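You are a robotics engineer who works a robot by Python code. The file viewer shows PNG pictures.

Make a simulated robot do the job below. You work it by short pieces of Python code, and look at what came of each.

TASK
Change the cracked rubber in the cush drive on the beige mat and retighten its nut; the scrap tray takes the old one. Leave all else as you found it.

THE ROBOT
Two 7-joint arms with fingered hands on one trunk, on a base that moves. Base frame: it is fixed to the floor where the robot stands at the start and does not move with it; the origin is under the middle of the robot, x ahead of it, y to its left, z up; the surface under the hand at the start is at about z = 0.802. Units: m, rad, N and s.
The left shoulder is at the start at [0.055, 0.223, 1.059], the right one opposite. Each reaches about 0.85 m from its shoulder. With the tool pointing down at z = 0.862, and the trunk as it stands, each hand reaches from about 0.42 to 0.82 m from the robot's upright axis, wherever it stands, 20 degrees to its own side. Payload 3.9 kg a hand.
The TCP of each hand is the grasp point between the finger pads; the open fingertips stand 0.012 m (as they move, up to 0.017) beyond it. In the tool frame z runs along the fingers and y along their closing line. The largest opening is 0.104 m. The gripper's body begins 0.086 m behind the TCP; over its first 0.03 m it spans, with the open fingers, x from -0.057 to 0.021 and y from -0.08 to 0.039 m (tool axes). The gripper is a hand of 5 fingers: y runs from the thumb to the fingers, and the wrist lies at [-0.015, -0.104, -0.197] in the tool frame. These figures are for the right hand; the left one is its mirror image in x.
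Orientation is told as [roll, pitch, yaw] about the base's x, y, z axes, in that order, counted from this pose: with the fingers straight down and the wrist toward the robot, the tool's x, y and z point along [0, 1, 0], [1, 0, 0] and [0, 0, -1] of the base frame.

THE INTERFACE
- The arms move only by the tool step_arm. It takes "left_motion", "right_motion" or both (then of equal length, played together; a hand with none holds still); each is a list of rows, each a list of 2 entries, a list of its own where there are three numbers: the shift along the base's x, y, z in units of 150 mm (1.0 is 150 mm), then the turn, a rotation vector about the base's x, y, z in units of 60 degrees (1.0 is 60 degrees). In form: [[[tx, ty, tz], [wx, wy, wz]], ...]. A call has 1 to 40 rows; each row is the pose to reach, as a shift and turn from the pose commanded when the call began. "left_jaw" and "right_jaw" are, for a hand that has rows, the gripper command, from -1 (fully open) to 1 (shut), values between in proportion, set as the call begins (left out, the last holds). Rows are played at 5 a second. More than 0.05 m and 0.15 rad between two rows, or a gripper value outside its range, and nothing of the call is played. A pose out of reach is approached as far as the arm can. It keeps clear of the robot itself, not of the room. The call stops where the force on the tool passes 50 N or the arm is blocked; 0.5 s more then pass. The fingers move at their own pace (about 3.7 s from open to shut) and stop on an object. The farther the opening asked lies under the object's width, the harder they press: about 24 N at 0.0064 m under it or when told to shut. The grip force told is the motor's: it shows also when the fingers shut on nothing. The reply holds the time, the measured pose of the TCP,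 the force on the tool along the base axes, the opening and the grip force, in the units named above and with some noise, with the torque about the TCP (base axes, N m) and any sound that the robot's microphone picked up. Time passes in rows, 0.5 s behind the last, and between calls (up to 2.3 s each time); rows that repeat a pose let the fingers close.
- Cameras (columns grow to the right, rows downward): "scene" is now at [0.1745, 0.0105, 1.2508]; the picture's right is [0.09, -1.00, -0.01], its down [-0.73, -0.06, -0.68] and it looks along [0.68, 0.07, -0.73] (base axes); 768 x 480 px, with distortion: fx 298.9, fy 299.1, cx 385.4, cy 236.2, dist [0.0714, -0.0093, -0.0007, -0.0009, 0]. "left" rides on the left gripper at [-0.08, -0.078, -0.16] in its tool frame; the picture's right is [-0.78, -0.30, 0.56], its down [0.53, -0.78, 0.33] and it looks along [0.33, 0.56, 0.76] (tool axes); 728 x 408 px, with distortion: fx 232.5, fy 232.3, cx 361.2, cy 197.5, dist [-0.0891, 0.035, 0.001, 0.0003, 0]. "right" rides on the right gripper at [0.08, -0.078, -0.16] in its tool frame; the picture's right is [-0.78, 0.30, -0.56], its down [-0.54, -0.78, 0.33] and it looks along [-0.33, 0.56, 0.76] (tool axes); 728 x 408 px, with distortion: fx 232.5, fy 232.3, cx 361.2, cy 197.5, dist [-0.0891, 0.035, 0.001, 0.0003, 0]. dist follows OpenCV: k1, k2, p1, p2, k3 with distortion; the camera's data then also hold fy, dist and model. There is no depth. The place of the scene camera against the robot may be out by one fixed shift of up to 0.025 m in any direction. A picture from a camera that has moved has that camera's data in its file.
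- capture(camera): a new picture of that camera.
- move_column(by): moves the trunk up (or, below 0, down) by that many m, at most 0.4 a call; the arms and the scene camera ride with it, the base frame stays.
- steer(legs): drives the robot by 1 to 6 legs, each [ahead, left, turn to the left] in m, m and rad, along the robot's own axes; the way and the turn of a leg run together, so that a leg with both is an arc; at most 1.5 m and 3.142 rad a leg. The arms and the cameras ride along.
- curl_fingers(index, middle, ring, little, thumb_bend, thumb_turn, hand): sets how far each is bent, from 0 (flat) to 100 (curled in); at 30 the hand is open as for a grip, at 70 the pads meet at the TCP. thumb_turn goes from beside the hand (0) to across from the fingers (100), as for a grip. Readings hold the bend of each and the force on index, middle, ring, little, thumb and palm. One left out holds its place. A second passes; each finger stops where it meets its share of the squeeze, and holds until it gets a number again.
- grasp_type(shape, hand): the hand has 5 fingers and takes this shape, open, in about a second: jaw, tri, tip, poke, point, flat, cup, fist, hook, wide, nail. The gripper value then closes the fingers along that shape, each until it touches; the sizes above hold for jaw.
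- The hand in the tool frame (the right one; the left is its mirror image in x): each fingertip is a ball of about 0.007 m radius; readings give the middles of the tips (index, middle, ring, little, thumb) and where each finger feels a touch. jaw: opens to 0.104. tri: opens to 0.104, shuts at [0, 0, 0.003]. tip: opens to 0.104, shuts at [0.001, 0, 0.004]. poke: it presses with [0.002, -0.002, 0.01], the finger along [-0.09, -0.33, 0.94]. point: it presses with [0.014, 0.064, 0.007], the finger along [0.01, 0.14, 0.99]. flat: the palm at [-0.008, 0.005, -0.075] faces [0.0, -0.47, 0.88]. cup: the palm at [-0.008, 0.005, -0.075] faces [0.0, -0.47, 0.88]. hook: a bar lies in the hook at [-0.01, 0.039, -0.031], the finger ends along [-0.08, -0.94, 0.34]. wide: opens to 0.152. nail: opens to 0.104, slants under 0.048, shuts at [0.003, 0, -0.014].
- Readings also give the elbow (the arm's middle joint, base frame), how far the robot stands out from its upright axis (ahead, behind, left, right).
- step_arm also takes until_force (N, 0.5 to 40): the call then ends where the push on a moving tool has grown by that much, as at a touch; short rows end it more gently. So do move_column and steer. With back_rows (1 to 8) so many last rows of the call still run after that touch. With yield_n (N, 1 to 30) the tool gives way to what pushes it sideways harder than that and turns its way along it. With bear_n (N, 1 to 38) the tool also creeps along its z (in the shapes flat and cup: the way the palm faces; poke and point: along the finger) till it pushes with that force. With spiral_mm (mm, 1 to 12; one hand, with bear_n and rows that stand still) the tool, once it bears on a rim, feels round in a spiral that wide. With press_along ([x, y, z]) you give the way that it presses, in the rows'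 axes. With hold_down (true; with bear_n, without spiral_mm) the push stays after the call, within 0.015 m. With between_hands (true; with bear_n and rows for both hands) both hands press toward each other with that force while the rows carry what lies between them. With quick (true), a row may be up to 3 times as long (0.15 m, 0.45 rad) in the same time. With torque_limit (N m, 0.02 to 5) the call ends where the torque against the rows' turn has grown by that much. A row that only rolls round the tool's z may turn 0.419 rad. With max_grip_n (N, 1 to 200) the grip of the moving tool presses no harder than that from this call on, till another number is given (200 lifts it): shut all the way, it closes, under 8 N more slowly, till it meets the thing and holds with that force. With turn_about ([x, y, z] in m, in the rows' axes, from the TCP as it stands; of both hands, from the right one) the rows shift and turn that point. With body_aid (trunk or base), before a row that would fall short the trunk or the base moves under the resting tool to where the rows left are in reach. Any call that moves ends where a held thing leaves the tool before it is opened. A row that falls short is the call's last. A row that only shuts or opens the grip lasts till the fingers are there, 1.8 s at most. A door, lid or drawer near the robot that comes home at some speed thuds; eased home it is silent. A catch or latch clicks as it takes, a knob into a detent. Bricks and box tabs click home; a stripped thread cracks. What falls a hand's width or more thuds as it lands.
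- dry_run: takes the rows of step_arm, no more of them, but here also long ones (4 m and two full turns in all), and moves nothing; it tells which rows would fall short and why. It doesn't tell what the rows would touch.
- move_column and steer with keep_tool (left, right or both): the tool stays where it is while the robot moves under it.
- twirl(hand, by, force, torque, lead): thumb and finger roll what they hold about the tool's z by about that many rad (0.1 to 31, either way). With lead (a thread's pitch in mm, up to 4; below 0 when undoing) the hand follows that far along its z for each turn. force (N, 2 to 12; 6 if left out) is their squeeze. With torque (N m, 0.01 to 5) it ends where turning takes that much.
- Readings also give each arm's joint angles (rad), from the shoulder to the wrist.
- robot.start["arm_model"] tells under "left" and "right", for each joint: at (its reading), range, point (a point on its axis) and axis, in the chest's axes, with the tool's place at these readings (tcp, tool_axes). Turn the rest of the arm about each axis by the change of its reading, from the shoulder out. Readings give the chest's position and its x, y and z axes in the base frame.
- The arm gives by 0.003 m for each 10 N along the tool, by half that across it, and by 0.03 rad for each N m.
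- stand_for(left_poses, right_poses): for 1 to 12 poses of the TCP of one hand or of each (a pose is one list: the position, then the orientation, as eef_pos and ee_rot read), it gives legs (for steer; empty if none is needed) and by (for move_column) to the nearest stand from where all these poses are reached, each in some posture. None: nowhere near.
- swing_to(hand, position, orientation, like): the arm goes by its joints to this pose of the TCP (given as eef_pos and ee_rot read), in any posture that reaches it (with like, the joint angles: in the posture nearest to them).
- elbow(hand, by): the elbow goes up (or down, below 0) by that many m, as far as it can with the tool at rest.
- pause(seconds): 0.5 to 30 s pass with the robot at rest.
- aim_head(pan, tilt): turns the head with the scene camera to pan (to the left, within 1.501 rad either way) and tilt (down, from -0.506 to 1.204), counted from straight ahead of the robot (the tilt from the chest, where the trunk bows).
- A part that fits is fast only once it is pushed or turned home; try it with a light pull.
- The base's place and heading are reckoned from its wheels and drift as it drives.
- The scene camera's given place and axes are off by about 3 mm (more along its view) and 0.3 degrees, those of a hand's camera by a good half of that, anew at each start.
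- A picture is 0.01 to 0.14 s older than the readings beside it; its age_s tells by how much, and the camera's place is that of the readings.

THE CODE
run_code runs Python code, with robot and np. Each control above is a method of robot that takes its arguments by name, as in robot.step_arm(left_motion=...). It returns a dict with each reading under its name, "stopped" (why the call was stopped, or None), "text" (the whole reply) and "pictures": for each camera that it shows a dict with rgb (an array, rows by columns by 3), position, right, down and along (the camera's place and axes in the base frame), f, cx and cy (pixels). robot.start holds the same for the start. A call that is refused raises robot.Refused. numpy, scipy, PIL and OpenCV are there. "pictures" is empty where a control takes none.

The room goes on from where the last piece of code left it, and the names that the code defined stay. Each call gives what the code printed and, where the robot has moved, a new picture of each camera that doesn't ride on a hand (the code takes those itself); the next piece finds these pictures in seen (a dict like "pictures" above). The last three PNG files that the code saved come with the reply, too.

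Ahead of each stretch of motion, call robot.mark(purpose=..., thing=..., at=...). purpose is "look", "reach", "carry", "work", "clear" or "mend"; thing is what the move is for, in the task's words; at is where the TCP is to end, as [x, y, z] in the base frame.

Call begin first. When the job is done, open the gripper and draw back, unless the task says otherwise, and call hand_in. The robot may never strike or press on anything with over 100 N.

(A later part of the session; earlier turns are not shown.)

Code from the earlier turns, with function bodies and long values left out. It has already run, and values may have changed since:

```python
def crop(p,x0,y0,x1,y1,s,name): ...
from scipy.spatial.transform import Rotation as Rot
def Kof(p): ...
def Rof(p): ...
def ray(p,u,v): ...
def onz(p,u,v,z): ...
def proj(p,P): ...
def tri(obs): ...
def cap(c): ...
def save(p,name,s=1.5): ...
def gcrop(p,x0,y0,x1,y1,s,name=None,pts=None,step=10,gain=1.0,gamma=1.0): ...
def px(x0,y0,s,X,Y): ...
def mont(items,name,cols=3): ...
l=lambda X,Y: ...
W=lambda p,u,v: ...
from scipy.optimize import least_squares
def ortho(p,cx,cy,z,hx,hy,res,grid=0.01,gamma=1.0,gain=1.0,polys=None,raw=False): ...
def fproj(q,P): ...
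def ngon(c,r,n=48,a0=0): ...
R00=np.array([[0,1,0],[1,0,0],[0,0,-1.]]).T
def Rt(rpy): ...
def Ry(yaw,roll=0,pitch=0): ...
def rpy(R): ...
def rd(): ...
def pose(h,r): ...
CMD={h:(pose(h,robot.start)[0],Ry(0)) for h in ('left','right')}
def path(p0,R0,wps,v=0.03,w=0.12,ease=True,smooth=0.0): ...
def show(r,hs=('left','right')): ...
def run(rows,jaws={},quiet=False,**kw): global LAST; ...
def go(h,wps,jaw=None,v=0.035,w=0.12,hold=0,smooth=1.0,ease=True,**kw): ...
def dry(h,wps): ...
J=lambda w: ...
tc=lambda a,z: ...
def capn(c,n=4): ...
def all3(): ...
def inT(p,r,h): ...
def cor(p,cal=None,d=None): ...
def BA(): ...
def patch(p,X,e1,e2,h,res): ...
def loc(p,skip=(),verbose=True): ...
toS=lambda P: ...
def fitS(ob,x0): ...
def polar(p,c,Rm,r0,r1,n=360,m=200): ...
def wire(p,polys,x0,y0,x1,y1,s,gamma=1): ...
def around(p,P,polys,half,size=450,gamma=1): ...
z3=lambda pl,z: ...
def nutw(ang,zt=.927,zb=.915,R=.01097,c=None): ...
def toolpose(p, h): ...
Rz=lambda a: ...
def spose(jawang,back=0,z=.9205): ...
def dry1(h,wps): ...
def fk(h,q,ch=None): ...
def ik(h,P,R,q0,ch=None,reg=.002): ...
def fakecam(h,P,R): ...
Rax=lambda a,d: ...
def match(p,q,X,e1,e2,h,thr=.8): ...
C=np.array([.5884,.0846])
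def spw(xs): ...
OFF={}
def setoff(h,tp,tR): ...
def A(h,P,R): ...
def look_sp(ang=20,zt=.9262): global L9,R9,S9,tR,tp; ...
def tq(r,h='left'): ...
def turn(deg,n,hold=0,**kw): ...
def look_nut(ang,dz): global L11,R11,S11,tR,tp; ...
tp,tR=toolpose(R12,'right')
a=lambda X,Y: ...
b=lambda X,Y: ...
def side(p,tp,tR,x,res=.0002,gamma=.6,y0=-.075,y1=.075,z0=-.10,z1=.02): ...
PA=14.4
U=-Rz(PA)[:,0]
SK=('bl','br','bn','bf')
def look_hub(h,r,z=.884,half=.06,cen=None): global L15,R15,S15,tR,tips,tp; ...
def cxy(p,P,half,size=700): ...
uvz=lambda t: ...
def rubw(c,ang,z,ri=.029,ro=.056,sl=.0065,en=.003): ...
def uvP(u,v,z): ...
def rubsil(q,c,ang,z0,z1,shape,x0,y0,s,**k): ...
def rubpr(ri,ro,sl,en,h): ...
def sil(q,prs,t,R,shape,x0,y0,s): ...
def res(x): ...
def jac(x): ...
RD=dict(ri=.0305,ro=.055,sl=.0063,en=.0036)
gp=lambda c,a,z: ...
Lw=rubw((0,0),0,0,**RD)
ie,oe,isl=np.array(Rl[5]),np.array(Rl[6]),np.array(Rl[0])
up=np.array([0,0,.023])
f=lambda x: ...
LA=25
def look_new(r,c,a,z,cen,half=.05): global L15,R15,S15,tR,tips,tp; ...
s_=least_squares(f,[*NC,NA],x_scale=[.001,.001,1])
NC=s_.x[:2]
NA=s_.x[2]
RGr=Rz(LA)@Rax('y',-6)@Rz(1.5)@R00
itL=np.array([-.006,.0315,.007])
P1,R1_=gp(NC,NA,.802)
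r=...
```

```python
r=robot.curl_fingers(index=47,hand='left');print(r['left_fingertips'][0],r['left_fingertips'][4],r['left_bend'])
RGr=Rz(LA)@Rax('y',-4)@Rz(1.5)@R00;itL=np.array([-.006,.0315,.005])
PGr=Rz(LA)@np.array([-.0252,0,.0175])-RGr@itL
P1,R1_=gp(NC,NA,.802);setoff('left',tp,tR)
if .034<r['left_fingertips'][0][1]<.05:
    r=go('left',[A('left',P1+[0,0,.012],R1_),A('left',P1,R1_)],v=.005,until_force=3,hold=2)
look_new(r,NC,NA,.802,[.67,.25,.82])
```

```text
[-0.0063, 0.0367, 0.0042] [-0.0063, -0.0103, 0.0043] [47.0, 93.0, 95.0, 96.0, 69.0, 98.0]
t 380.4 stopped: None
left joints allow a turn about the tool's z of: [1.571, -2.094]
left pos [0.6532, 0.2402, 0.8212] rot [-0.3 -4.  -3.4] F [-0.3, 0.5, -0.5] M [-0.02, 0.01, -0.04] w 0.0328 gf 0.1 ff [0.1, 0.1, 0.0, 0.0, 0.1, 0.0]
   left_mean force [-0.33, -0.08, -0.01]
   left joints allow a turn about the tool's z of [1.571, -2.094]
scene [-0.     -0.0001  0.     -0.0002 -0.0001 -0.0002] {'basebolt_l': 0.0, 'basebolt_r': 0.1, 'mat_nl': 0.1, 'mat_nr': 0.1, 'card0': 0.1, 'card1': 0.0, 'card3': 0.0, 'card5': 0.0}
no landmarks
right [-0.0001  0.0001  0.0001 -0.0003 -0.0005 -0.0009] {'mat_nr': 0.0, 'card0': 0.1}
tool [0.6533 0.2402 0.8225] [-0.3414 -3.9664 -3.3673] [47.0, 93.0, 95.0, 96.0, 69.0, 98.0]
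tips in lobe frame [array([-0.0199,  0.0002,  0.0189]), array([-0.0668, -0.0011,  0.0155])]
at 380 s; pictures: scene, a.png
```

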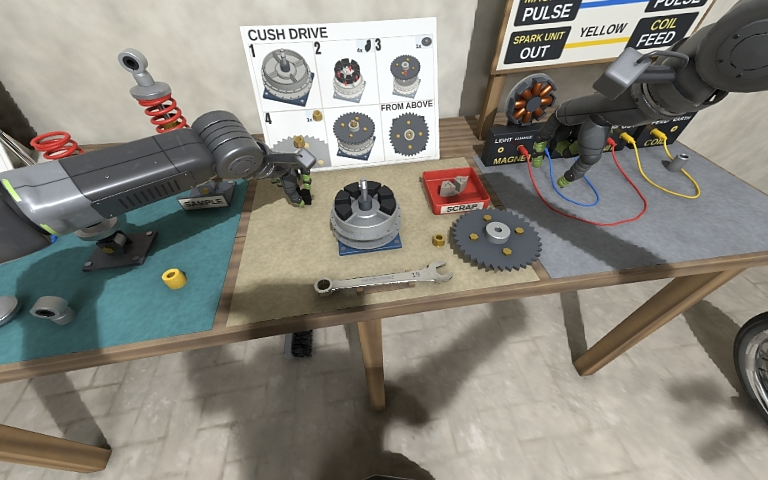

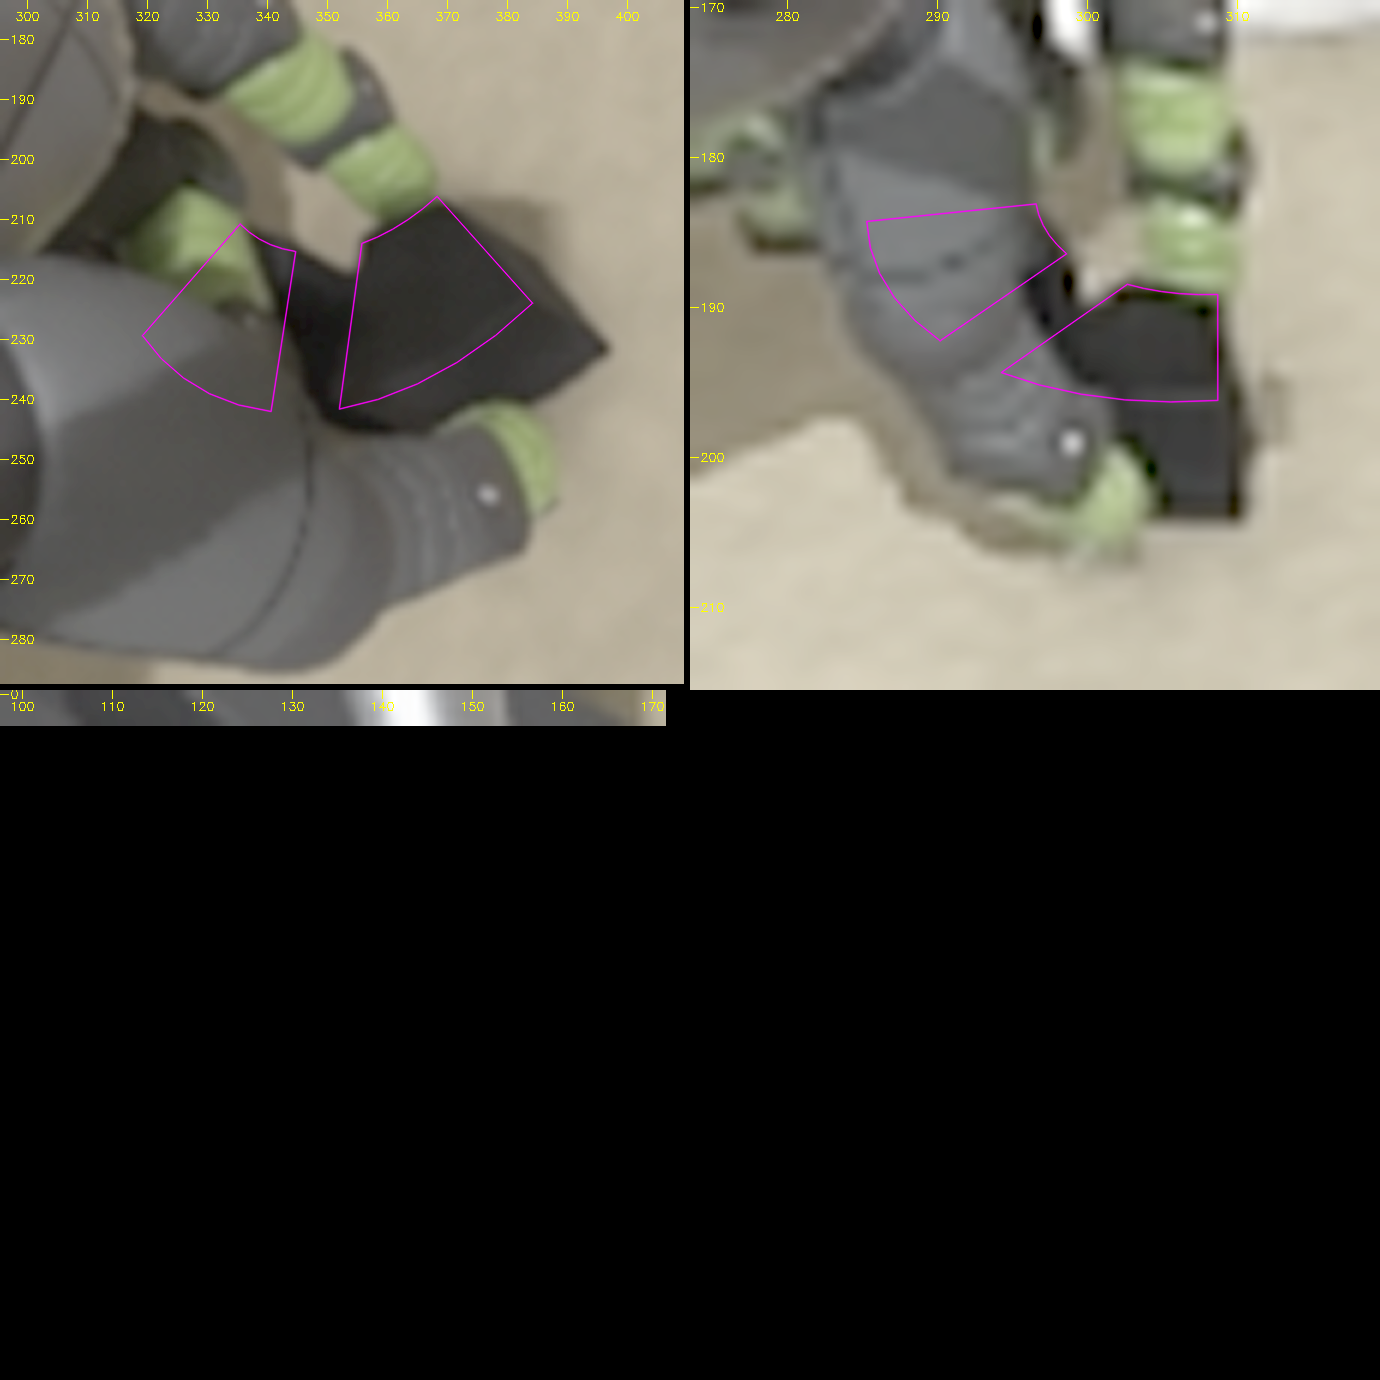

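```python
r=robot.curl_fingers(index=56,thumb_bend=74,hand='left');show(r,['left']);print(r['left_fingertips'][0],r['left_fingertips'][4],r['left_bend'])
P2,R2_=gp(C,PA,.861)
if min(r['left_finger forces'][0],r['left_finger forces'][4])>3:
    robot.mark(purpose='carry',thing='new rubber',at=list(map(float,P2)))
    r=go('left',[(CMD['left'][0]+[0,0,.03],None)],v=.008,ease=False)
    look_new(r,NC,NA,.832,[.67,.25,.85])
else: look_new(r,NC,NA,.802,[.67,.25,.82])
```

```text
t 381.5 stopped: None
left pos [0.6532, 0.2404, 0.8222] rot [-0.3 -4.1 -3.4] F [-1.0, -0.1, 0.4] M [-0.03, -0.07, 0.06] w 0.0208 gf 5.0 ff [5.1, 0.1, 0.0, 0.0, 5.7, 0.1]
   left_mean force [-0.04, -0.33, 0.39]
   left_touch [[-0.005, 0.0282, 0.0047], None, None, None, [-0.0035, 0.0034, 0.0021]]
[-0.006, 0.0331, 0.0056] [-0.0029, -0.0017, 0.0009] [50.0, 93.0, 95.0, 96.0, 74.0, 100.0]
t 382.7 stopped: None
left joints allow a turn about the tool's z of: [1.571, -2.094]
left pos [0.6528, 0.2403, 0.8527] rot [-0.3 -4.  -3.4] F [0.5, 0.6, -0.7] M [-0.02, 0.01, -0.01] w 0.0209 gf 5.3 ff [5.5, 0.0, 0.0, 0.0, 5.6, 0.0]
   left_touch [[-0.005, 0.0287, 0.0042], None, None, None, [-0.0034, 0.0036, 0.0016]]
   left joints allow a turn about the tool's z of [1.571, -2.094]
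scene [ 0.     -0.0001  0.0001 -0.0001 -0.0001 -0.0002] {'basebolt_l': 0.0, 'basebolt_r': 0.0, 'mat_nl': 0.0, 'mat_nr': 0.1, 'card0': 0.1, 'card1': 0.0, 'card3': 0.0, 'card5': 0.0}
no landmarks
right [-0.0001  0.      0.0002 -0.0001 -0.0006 -0.0009] {'mat_nr': 0.0, 'card0': 0.1}
tool [0.6517 0.2401 0.8528] [-0.3452 -3.9314 -3.4347] [49.0, 93.0, 95.0, 96.0, 74.0, 100.0]
tips in lobe frame [array([-0.0239,  0.0004,  0.018 ]), array([-0.0609,  0.0029,  0.0197])]
at 383 s; pictures: scene
```

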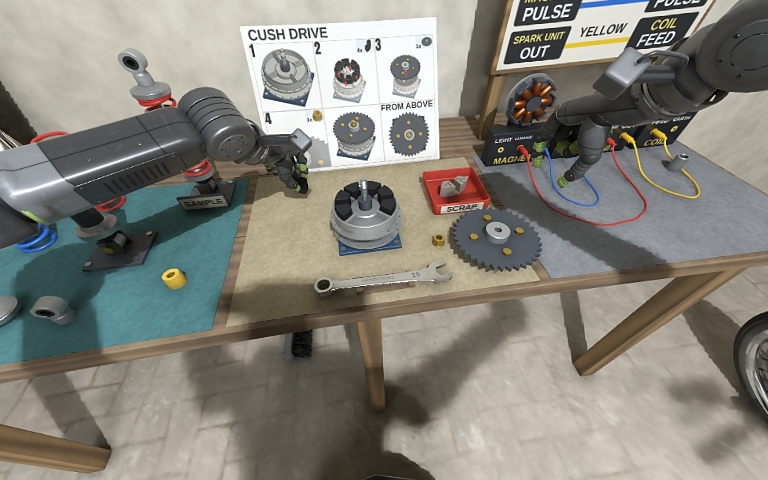

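```python
W_=rubw(NC,NA,.832+.023,**RD)+rubw(NC,NA,.832,**RD)
mont([around(p,[.67,.25,.85],w,.05,600,.5) for w in (W_,[]) for p in (L15,S15)],'a.png',2)
```

```text
at 383 s; pictures: a.png
```

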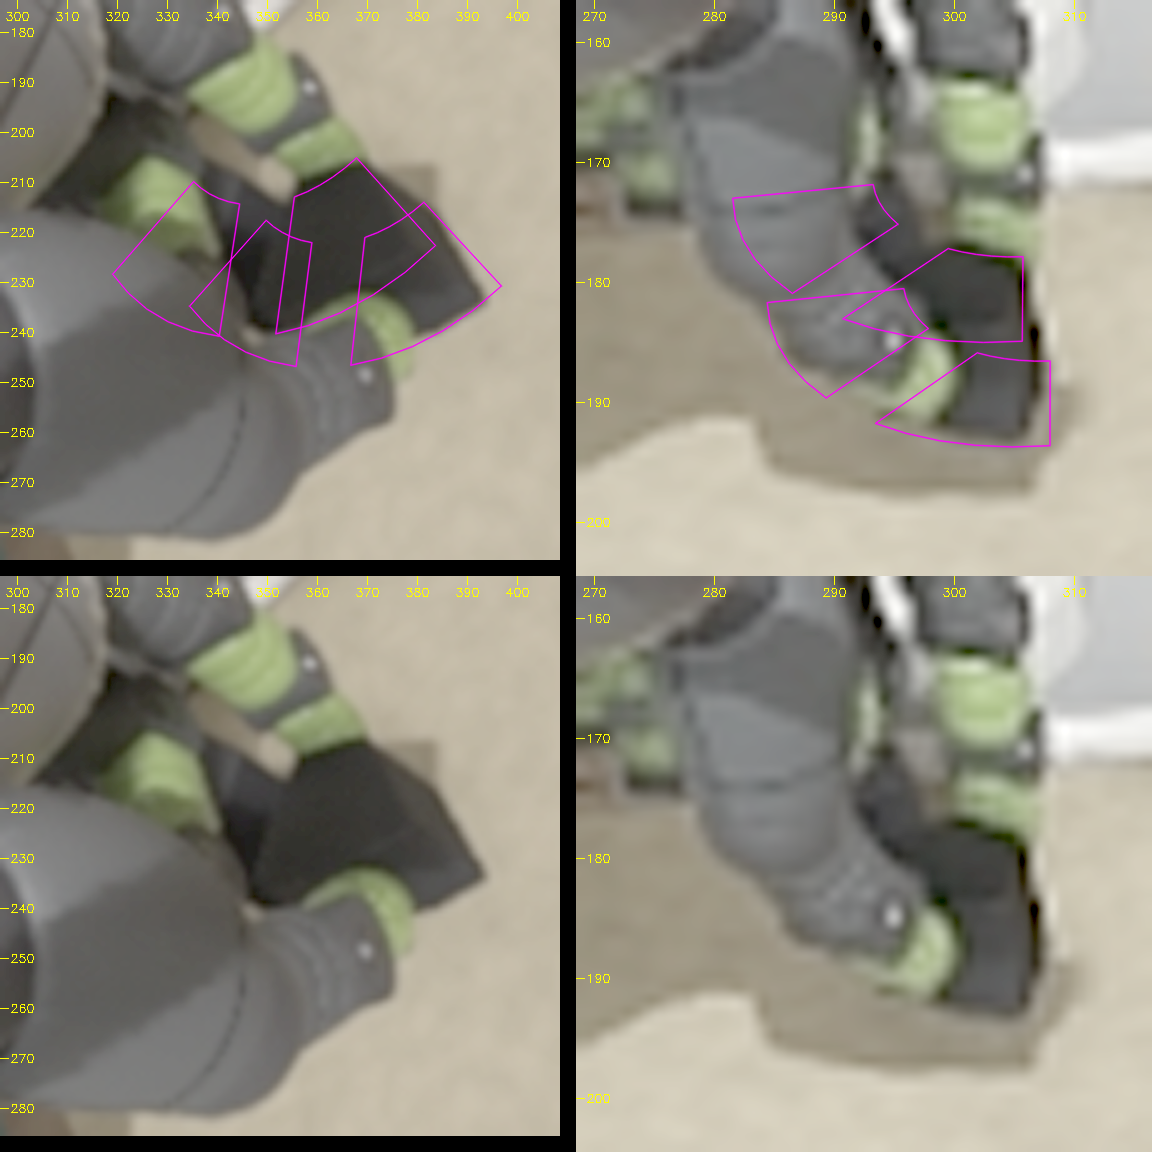

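```python
mid=np.array([-.0045,.015,.003]);m2=P2+R2_@mid;R2c=Rz(7)@R2_;P2c=m2-R2c@mid
H=P2c+[0,0,.032]+.005*U
setoff('left',tp,tR);p=CMD['left'][0]
wps=[(p+[-.01,-.005,.06],None),([.545,.13,.965],Rz(-18)@R2c),A('left',H+[-.005,0,.035],R2c),A('left',H,R2c)]
txt=dry1('left',[(a,CMD['left'][1] if b is None else b) for a,b in wps]+[A('left',P2c,R2c)]);print(txt)
if txt.startswith('every'):
    r=go('left',wps,v=[.018,.022,.018,.01],hold=2)
    look_new(r,C+.005*U[:2],PA,.893,uvP(.045,0,.90),.06)
```

```text
every row is in reach
t 388.7 stopped: None
left joints allow a turn about the tool's z of: [4.363, -1.396]
left pos [0.5379, 0.0493, 0.912] rot [ 0.1 -4.2 47.3] F [-0.1, -0.8, 0.3] M [0.0, -0.01, 0.03] w 0.0209 gf 6.1 ff [5.5, 0.1, 0.0, 0.1, 5.6, 0.0]
   left_mean force [-0.29, -0.09, -0.44]
   left_touch [[-0.0048, 0.0294, 0.0038], None, None, None, [-0.0029, 0.0045, 0.0021]]
   left joints allow a turn about the tool's z of [4.363, -1.396]
scene [ 0.     -0.     -0.      0.0001  0.0001 -0.0001] {'basebolt_l': 0.2, 'basebolt_r': 0.2, 'mat_nl': 0.0, 'mat_nr': 0.0}
left [ 0.0011 -0.0002 -0.0006  0.0008  0.0015 -0.0012] {'basebolt_r': 0.2, 'card2': 0.1}
right [ 0.0002  0.      0.0012 -0.0008  0.0007 -0.001 ] {'mat_nr': 0.2, 'card0': 0.2}
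tool [0.5376 0.0506 0.9113] [ 0.0353 -4.2351 47.3208] [49.0, 93.0, 95.0, 96.0, 75.0, 100.0]
tips in lobe frame [array([-0.0213,  0.003 ,  0.0157]), array([-0.0584,  0.0014,  0.0171])]
at 389 s; pictures: scene, a.png
```

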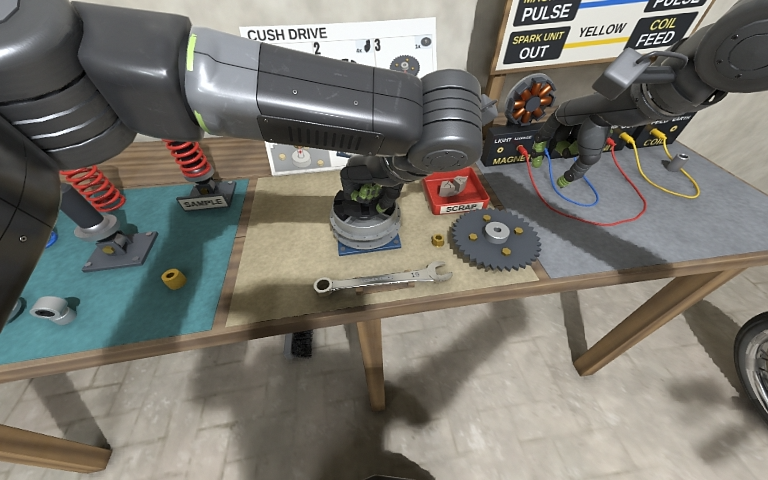

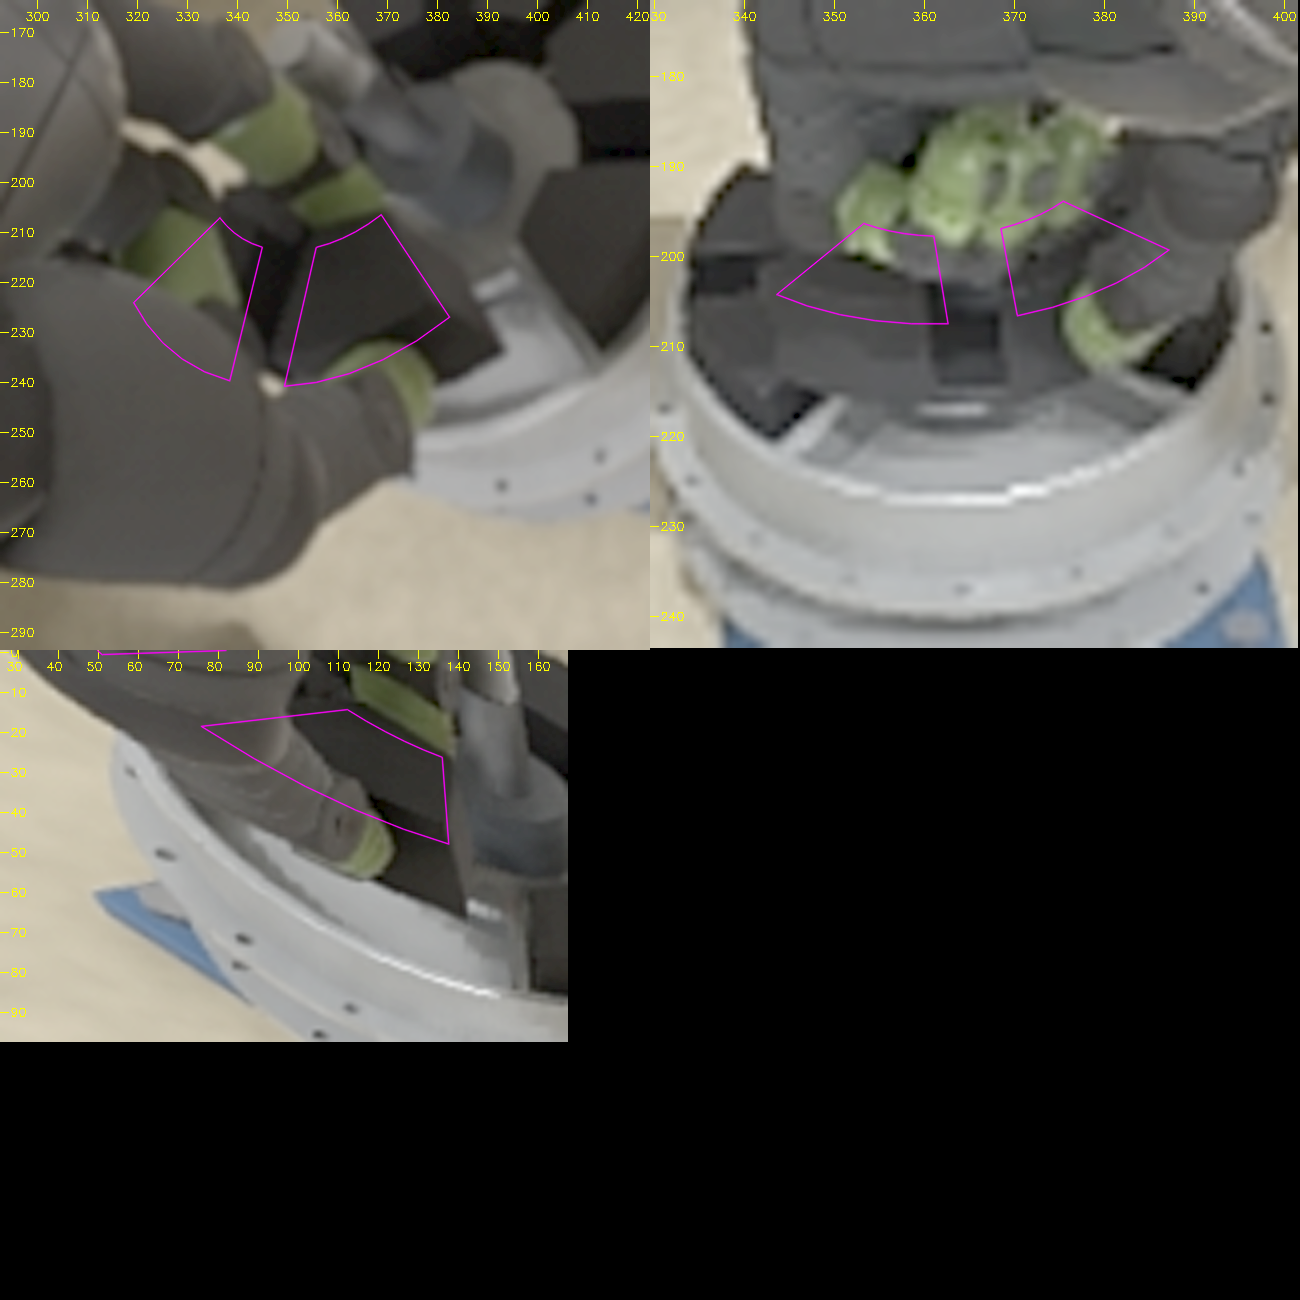

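```python
S15=capn('scene',10);L15=capn('left',10);R15=capn('right',10)
for p in (S15,L15,R15): loc(p,skip=SK,verbose=False)
gcrop(S15,335,185,400,230,18,'a.png',gamma=.6,gain=1.8);gcrop(L15,325,190,405,250,14,'b.png',gamma=.6,gain=2);gcrop(R15,60,0,165,80,10,'c.png',gamma=.6,gain=2)
```

```text
at 389 s; pictures: a.png, b.png, c.png
```

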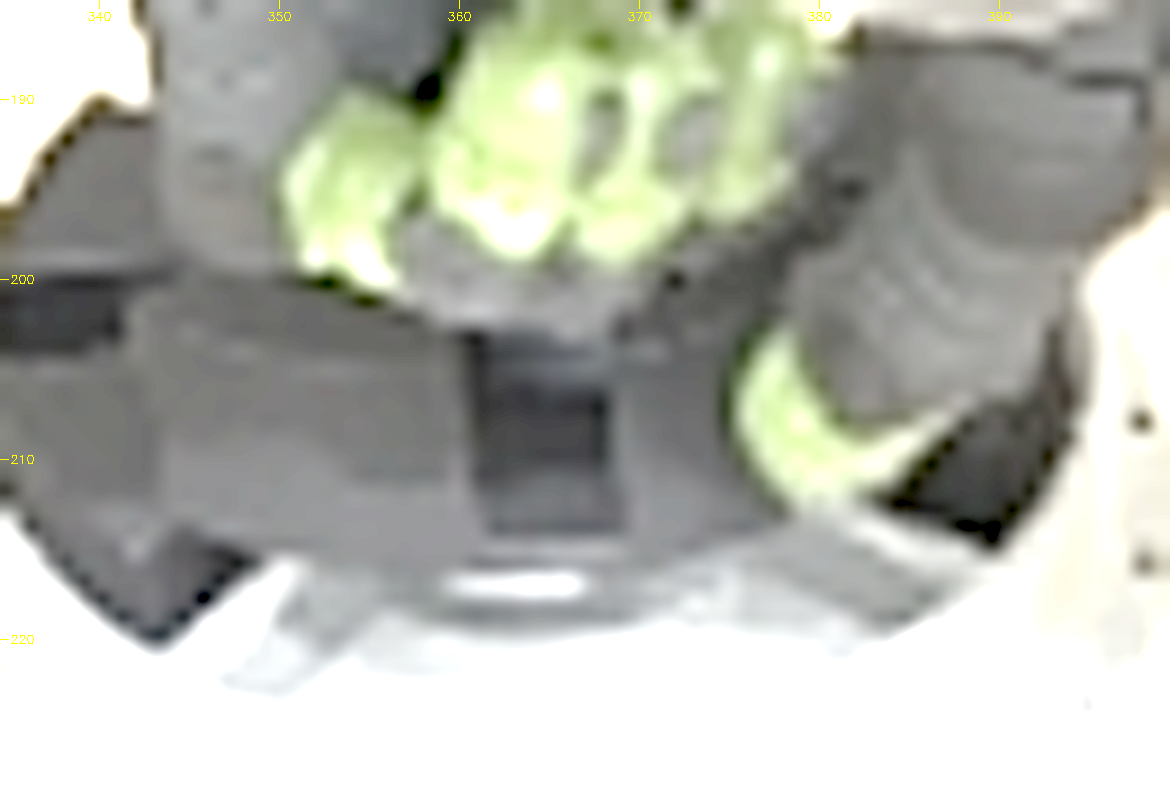

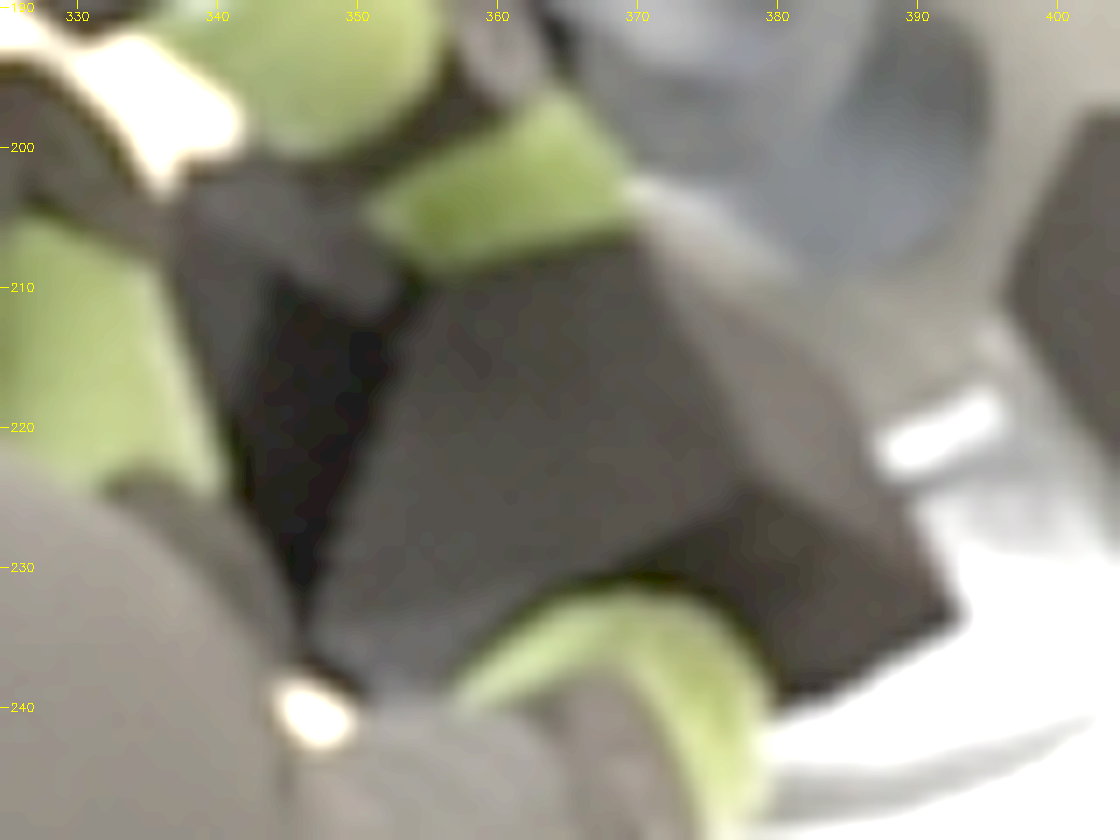

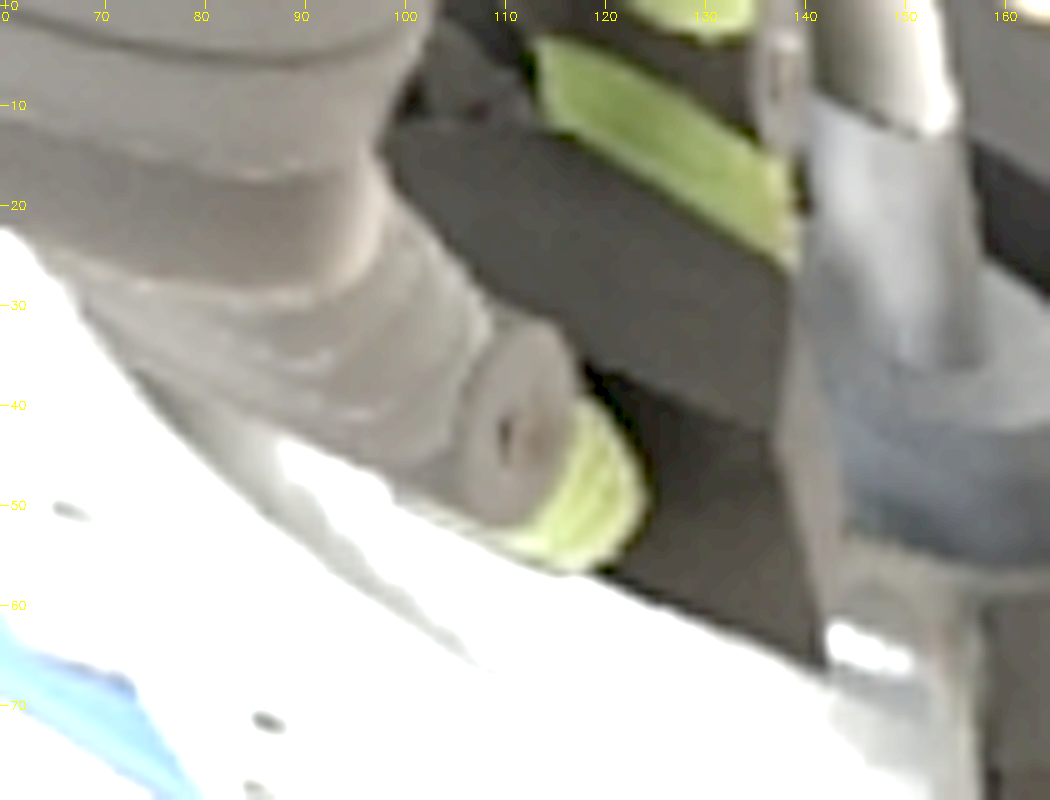

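```python
a=lambda X,Y:px(335,185,18,X,Y);b=lambda X,Y:px(325,190,14,X,Y);c=lambda X,Y:px(60,0,10,X,Y)
Ll=np.array(Lw[0]);Rl=np.array(Lw[1])
ob=[(S15,Ll[6]+up,a(130,310)),(S15,Ll[11]+up,a(460,368)),(S15,Rl[11]+up,a(615,360)),(S15,Ll[11]+[0,-.0005,.003],a(485,537)),(S15,Rl[11]+[0,.0005,.003],a(630,535)),
(L15,Rl[6],b(968,620)),(L15,Rl[6]+up,b(750,477)),(L15,Rl[5]+up,b(643,232)),(L15,Rl[5],b(848,388)),(L15,Rl[11]+up,b(308,630)),(L15,Rl[0]+up,b(430,282)),
(R15,Rl[6],c(825,672)),(R15,Rl[6]+up,c(773,438)),(R15,Rl[5]+up,c(797,280))]
def fitR(ob,x0):
    f=lambda x:np.concatenate([fproj(cor(p),x[:3]+Rz(PA)@Rot.from_euler('xyz',x[3:]).apply(P+[.042,0,0]))[0]-uv for p,P,uv in ob])
    s=least_squares(f,x0,x_scale=.001);print(uvz(s.x[:3]),np.degrees(s.x[3:]),s.fun.round(1));return s.x
xr=fitR(ob,[*uvP(.047,0,.893),0,0,0])
def rw(xr): return [xr[:3]+Rot.from_euler('xyz',xr[3:]).apply(l+[.042,0,dz])@Rz(PA).T for l in (Ll,Rl) for dz in (0,.023)]
mont([around(p,uvP(.045,0,.90),rw(xr),.05,700,.5) for p in (L15,S15,R15)],'a.png',2)
```

```text
[0.0455 0.0007 0.8928] [-4.0376  7.8141 -4.7934] [ 0.7  1.2  0.3  0.2 -0.6 -0.2  1.   0.8 -0.2  0.   0.2  1.7  1.2  0.  -0.5 -2.3 -1.1 -1.1  0.1  0.4  1.8 -0.4 -1.3 -0.3 -0.   0.1 -0.  -0.8]
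at 389 s; pictures: a.png
```

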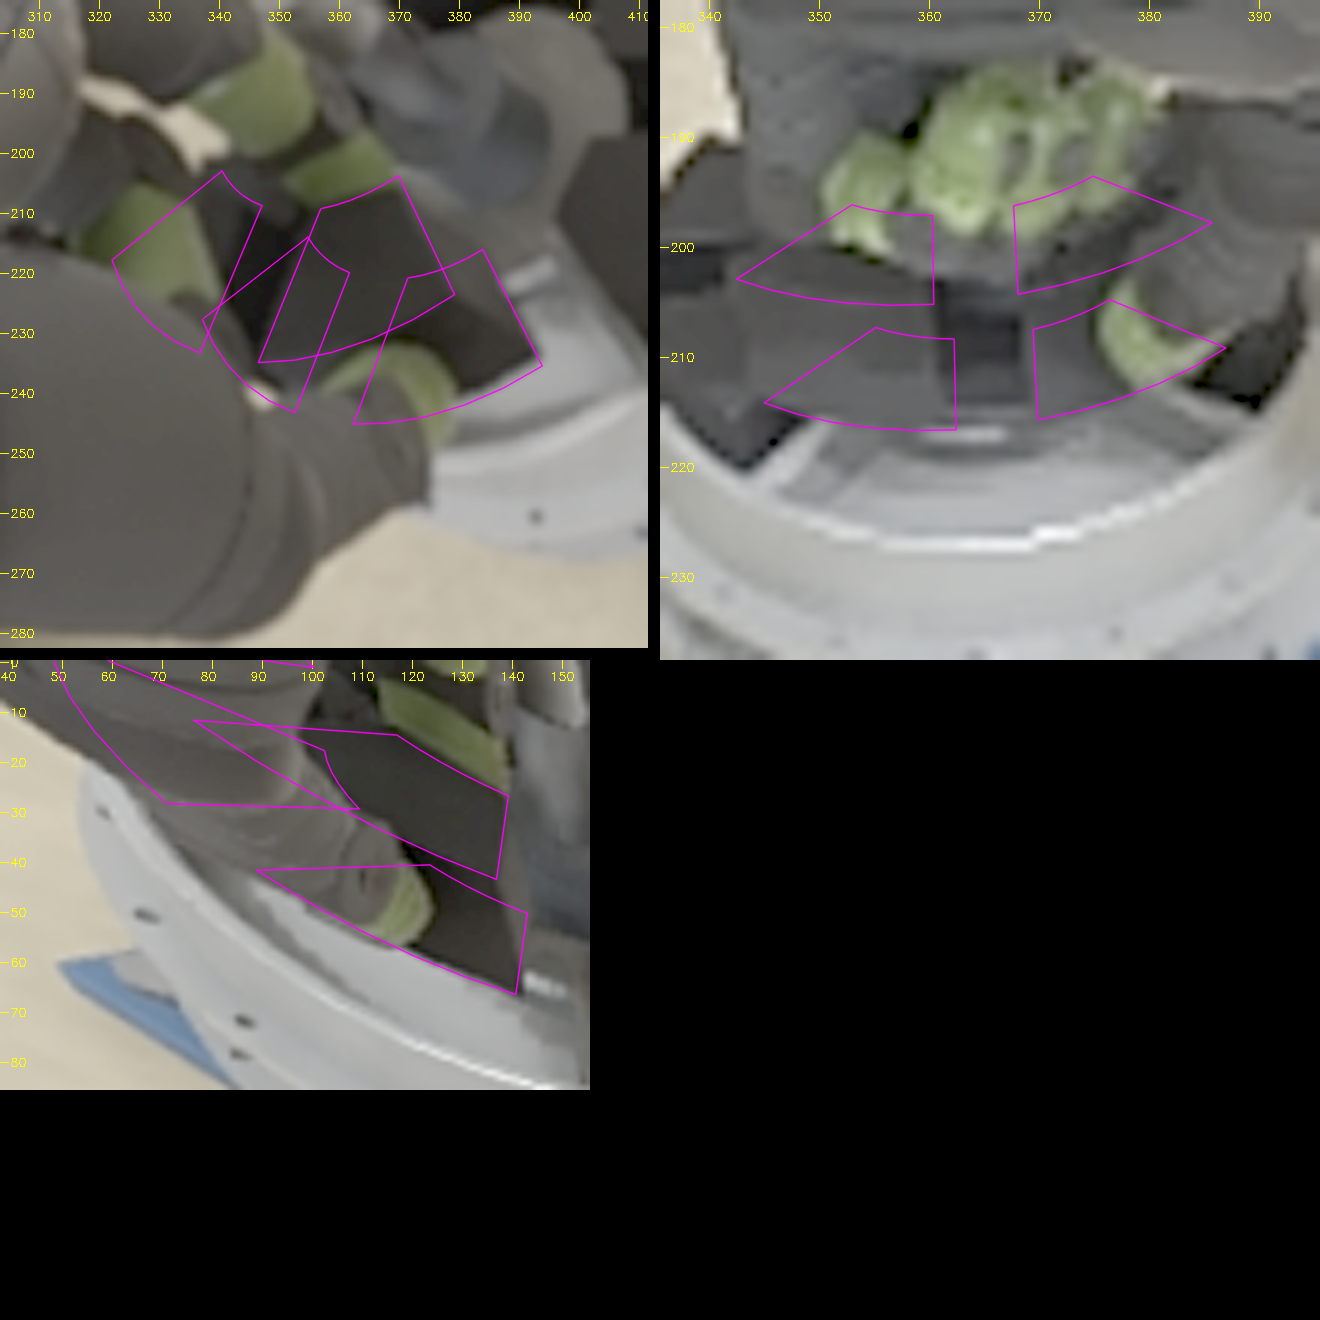

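```python
def corr(xr,u,v,z,g=1.0):
    dR=Rz(PA)@Rot.from_rotvec(-g*Rot.from_euler('xyz',xr[3:]).as_rotvec()).as_matrix()@Rz(-PA)
    return uvP(u,v,z)+dR@(tp-xr[:3]),dR@tR
tp,tR=toolpose(L15,'left');setoff('left',tp,tR)
wps=[A('left',*corr(xr,.0425,0,.889,.9)),A('left',*corr(xr,.042,0,.876,.9))]
txt=dry1('left',wps+[A('left',*corr(xr,.042,0,.860,.9))]);print(txt)
if txt.startswith('every'):
    rel=(tR.T@(xr[:3]-tp),tR.T@Rz(PA)@Rot.from_euler('xyz',xr[3:]).as_matrix())
    r=go('left',wps,v=.004,w=.06,until_force=3,hold=2,smooth=.4)
def look_rub():
    global S15,L15,R15,tp,tR,xr
    S15,L15,R15=all3()
    for p in (S15,L15,R15): loc(p,skip=SK,verbose=False)
    tp,tR=toolpose(L15,'left');xr=np.r_[tp+tR@rel[0],Rot.from_matrix(Rz(-PA)@tR@rel[1]).as_euler('xyz')];print(uvz(xr[:3]),np.degrees(xr[3:]))
    W_=rw(xr)[1::2]
    mont([around(p,uvP(.045,0,.88),w,.05,480,.5) for w in (W_,[]) for p in (L15,S15,R15)],'a.png',3)
look_rub()
```

```text
every row is in reach
t 390.8 stopped: None
left joints allow a turn about the tool's z of: [4.712, -1.047]
left pos [0.5412, 0.0488, 0.8923] rot [ -1.4 -12.1  52. ] F [0.8, -0.8, -0.5] M [0.0, 0.0, -0.02] w 0.0209 gf 5.9 ff [5.5, 0.1, 0.1, 0.0, 5.7, 0.0]
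   left_mean force [-0.06, -0.19, -0.24]
   left_touch [[-0.0049, 0.0295, 0.0035], None, None, None, [-0.0031, 0.0037, 0.0021]]
   left joints allow a turn about the tool's z of [4.712, -1.047]
[ 0.0421 -0.0006  0.8785] [-0.481   0.5874 -0.2117]
at 391 s; pictures: scene, a.png
```

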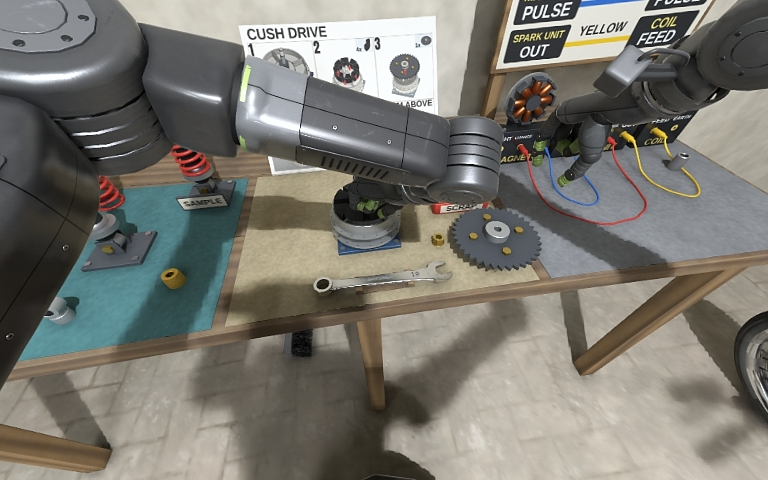

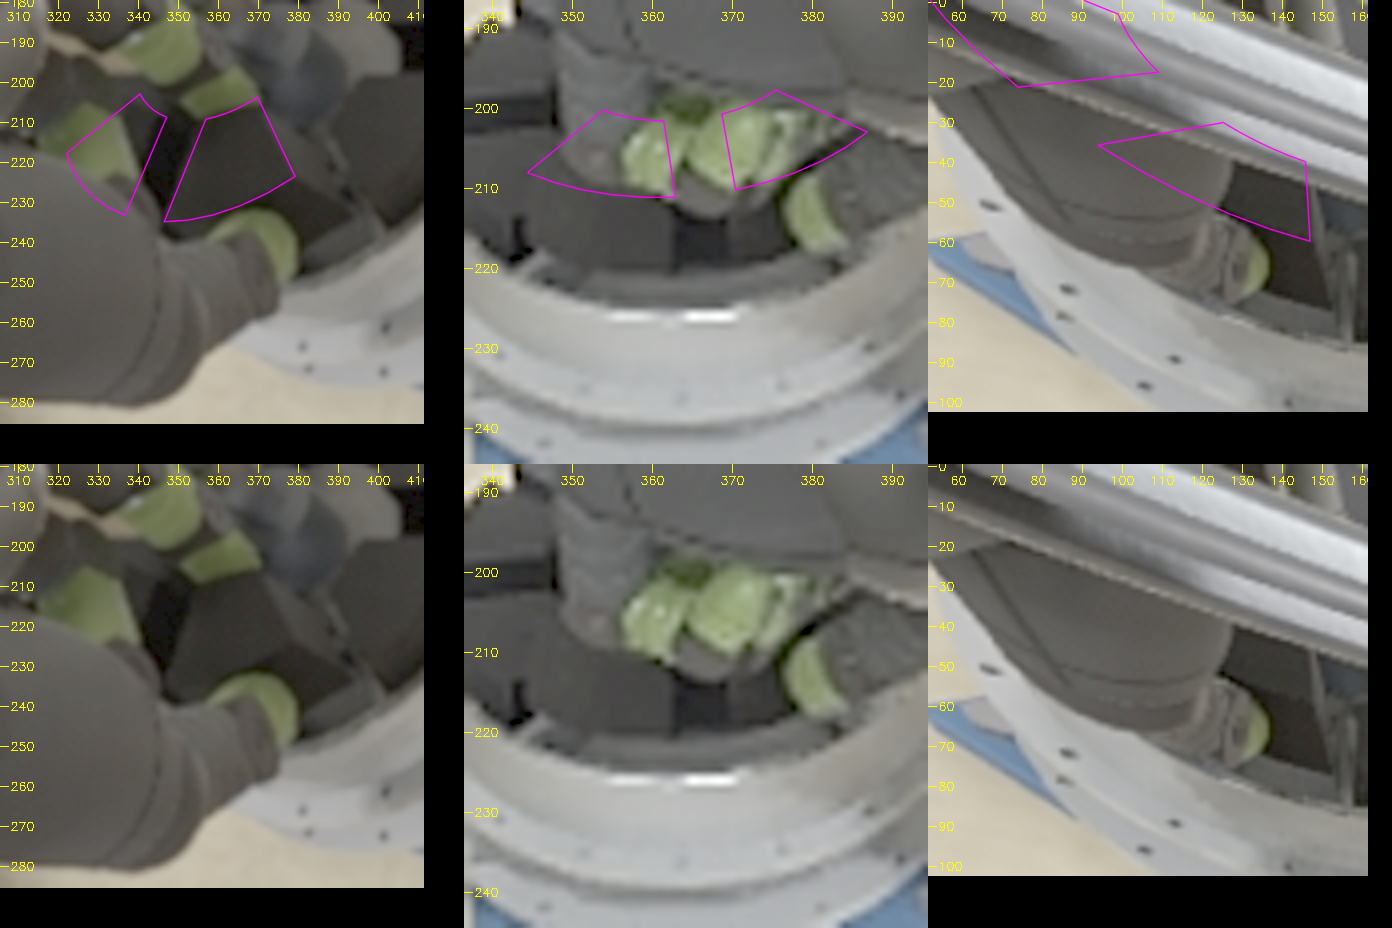

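```python
import inspect
look_rub()
print(tp,np.degrees(rpy(tR)),OFF['left'])
print(LAST['text'])
```

```text
[ 0.0421 -0.0006  0.8785] [-0.481   0.5874 -0.2118]
[0.5411 0.0483 0.8942] [ -1.5893 -12.1225  51.8731] (array([ 0.0015, -0.0009, -0.0002]), array([[ 1.    , -0.0013, -0.0029],
       [ 0.0013,  1.    , -0.0002],
       [ 0.0029,  0.0002,  1.    ]]))
time_s: 390.8
left_eef_pos: [0.5412, 0.0488, 0.8923]
left_ee_rot: [-0.025, -0.211, 0.907]
left_force: [0.8, -0.8, -0.5]
left_mean force: [-0.06, -0.19, -0.24]
left_moment: [0.0, 0.0, -0.02]
left_width: 0.0209
left_gripper_force: 5.9
left_shape: fingers
left_bend: [49.0, 93.0, 95.0, 96.0, 75.0, 100.0]
left_finger forces: [5.5, 0.1, 0.1, 0.0, 5.7, 0.0]
left_fingertips: [[-0.0057, 0.0343, 0.0052], [0.0092, -0.0039, -0.0474], [0.0246, -0.0066, -0.0555], [0.0372, -0.0081, -0.0621], [-0.0022, -0.0025, 0.001]]
left_touch: [[-0.0049, 0.0295, 0.0035], -, -, -, [-0.0031, 0.0037, 0.0021]]
left_joint angles: [2.061, 0.079, -1.936, 1.599, 1.274, -1.827, 2.339]
left_elbow: [0.3667, 0.2289, 1.156]
right_eef_pos: [0.566, -0.212, 0.9686]
right_ee_rot: [0.001, -0.001, 0.352]
right_force: [-0.3, -0.6, -0.5]
right_mean force: [-0.15, 0.0, 0.23]
right_moment: [-0.04, -0.01, 0.0]
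right_width: 0.0382
right_gripper_force: 0.0
right_shape: fingers
right_bend: [47.0, 93.0, 95.0, 96.0, 63.0, 100.0]
right_finger forces: [0.0, 0.0, 0.1, 0.0, 0.0, 0.1]
right_fingertips: [[0.0059, 0.0368, 0.0038], [-0.0088, -0.0032, -0.0469], [-0.0246, -0.0074, -0.0549], [-0.0371, -0.0089, -0.0619], [0.0004, -0.0167, 0.0032]]
right_joint angles: [1.908, 0.925, -1.454, 1.77, -1.733, 1.236, -2.609]
right_elbow: [0.2637, -0.4726, 1.0941]
left joints allow a turn about the tool's z of: [4.712, -1.047]
trunk travel left (down, up): [-0.181, 0.21]
robot x, y, heading: [0.0013, 0.001, 0.005]
stands out: [0.618, 0.421, 0.292, 0.545]
chest position: [0.0187, -0.0009, 1.0628]
chest axes: [[0.9869, 0.0002, -0.1612], [0.0, 1.0, 0.0015], [0.1612, -0.0014, 0.9869]]
head pan, tilt: [0.093, 0.661]
at 391 s; pictures: a.png
```

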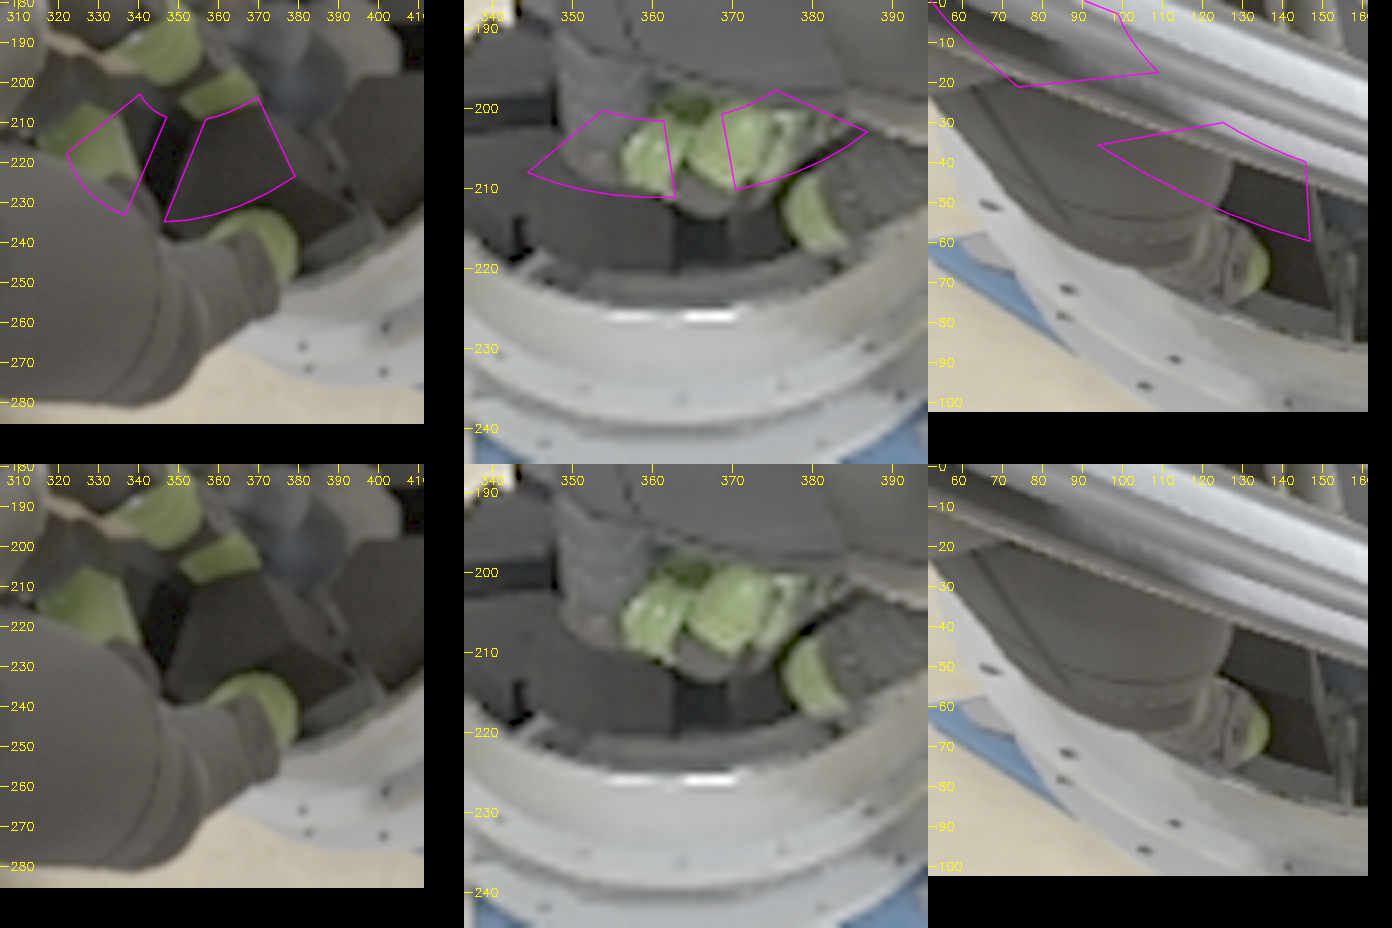

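```python
setoff('left',tp,tR)
P1,R1=A('left',*corr(xr,.042,0,.874,0));P2,R2=A('left',*corr(xr,.042,0,.862,0))
print(P1,P2)
robot.mark(purpose='carry',thing='new rubber',at=list(map(float,P2)))
r=go('left',[(P1,R1),(P2,R2)],v=.002,until_force=2.5,smooth=0)
look_rub()
print(r['left_touch'],r['left_fingertips'])
```

```text
[0.5426 0.0486 0.8869] [0.5426 0.0486 0.8749]
t 393.1 stopped: stopped in row 9 (left hand): the force on the tool changed by as much as was asked; the commanded pose now lies on the row's line, as far along as the tool got
left joints allow a turn about the tool's z of: [4.712, -1.047] | stopped in row 9 (left hand): the force on the tool changed by as much as was asked; the commanded pose now lies on the row's line, as far along as the tool got
left pos [0.5423, 0.0499, 0.8808] rot [ -1.4 -12.3  51.9] F [2.7, 0.6, 1.5] M [0.01, -0.02, 0.0] w 0.0214 gf 5.3 ff [4.1, 0.0, 0.0, 0.1, 6.1, 0.0]
   left_touch [[-0.0048, 0.0293, 0.004], None, None, None, [-0.0027, 0.0007, 0.0034]]
   left joints allow a turn about the tool's z of [4.712, -1.047]
[0.0397 0.0004 0.8666] [-0.2663  0.5345 -0.1962]
[[-0.0048, 0.0293, 0.004], None, None, None, [-0.0027, 0.0007, 0.0034]] [[-0.0072, 0.0327, 0.0049], [0.0092, -0.0039, -0.0474], [0.0246, -0.0066, -0.0555], [0.0372, -0.0081, -0.0621], [-0.0011, -0.0021, 0.0006]]
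at 393 s; pictures: scene, a.png
```

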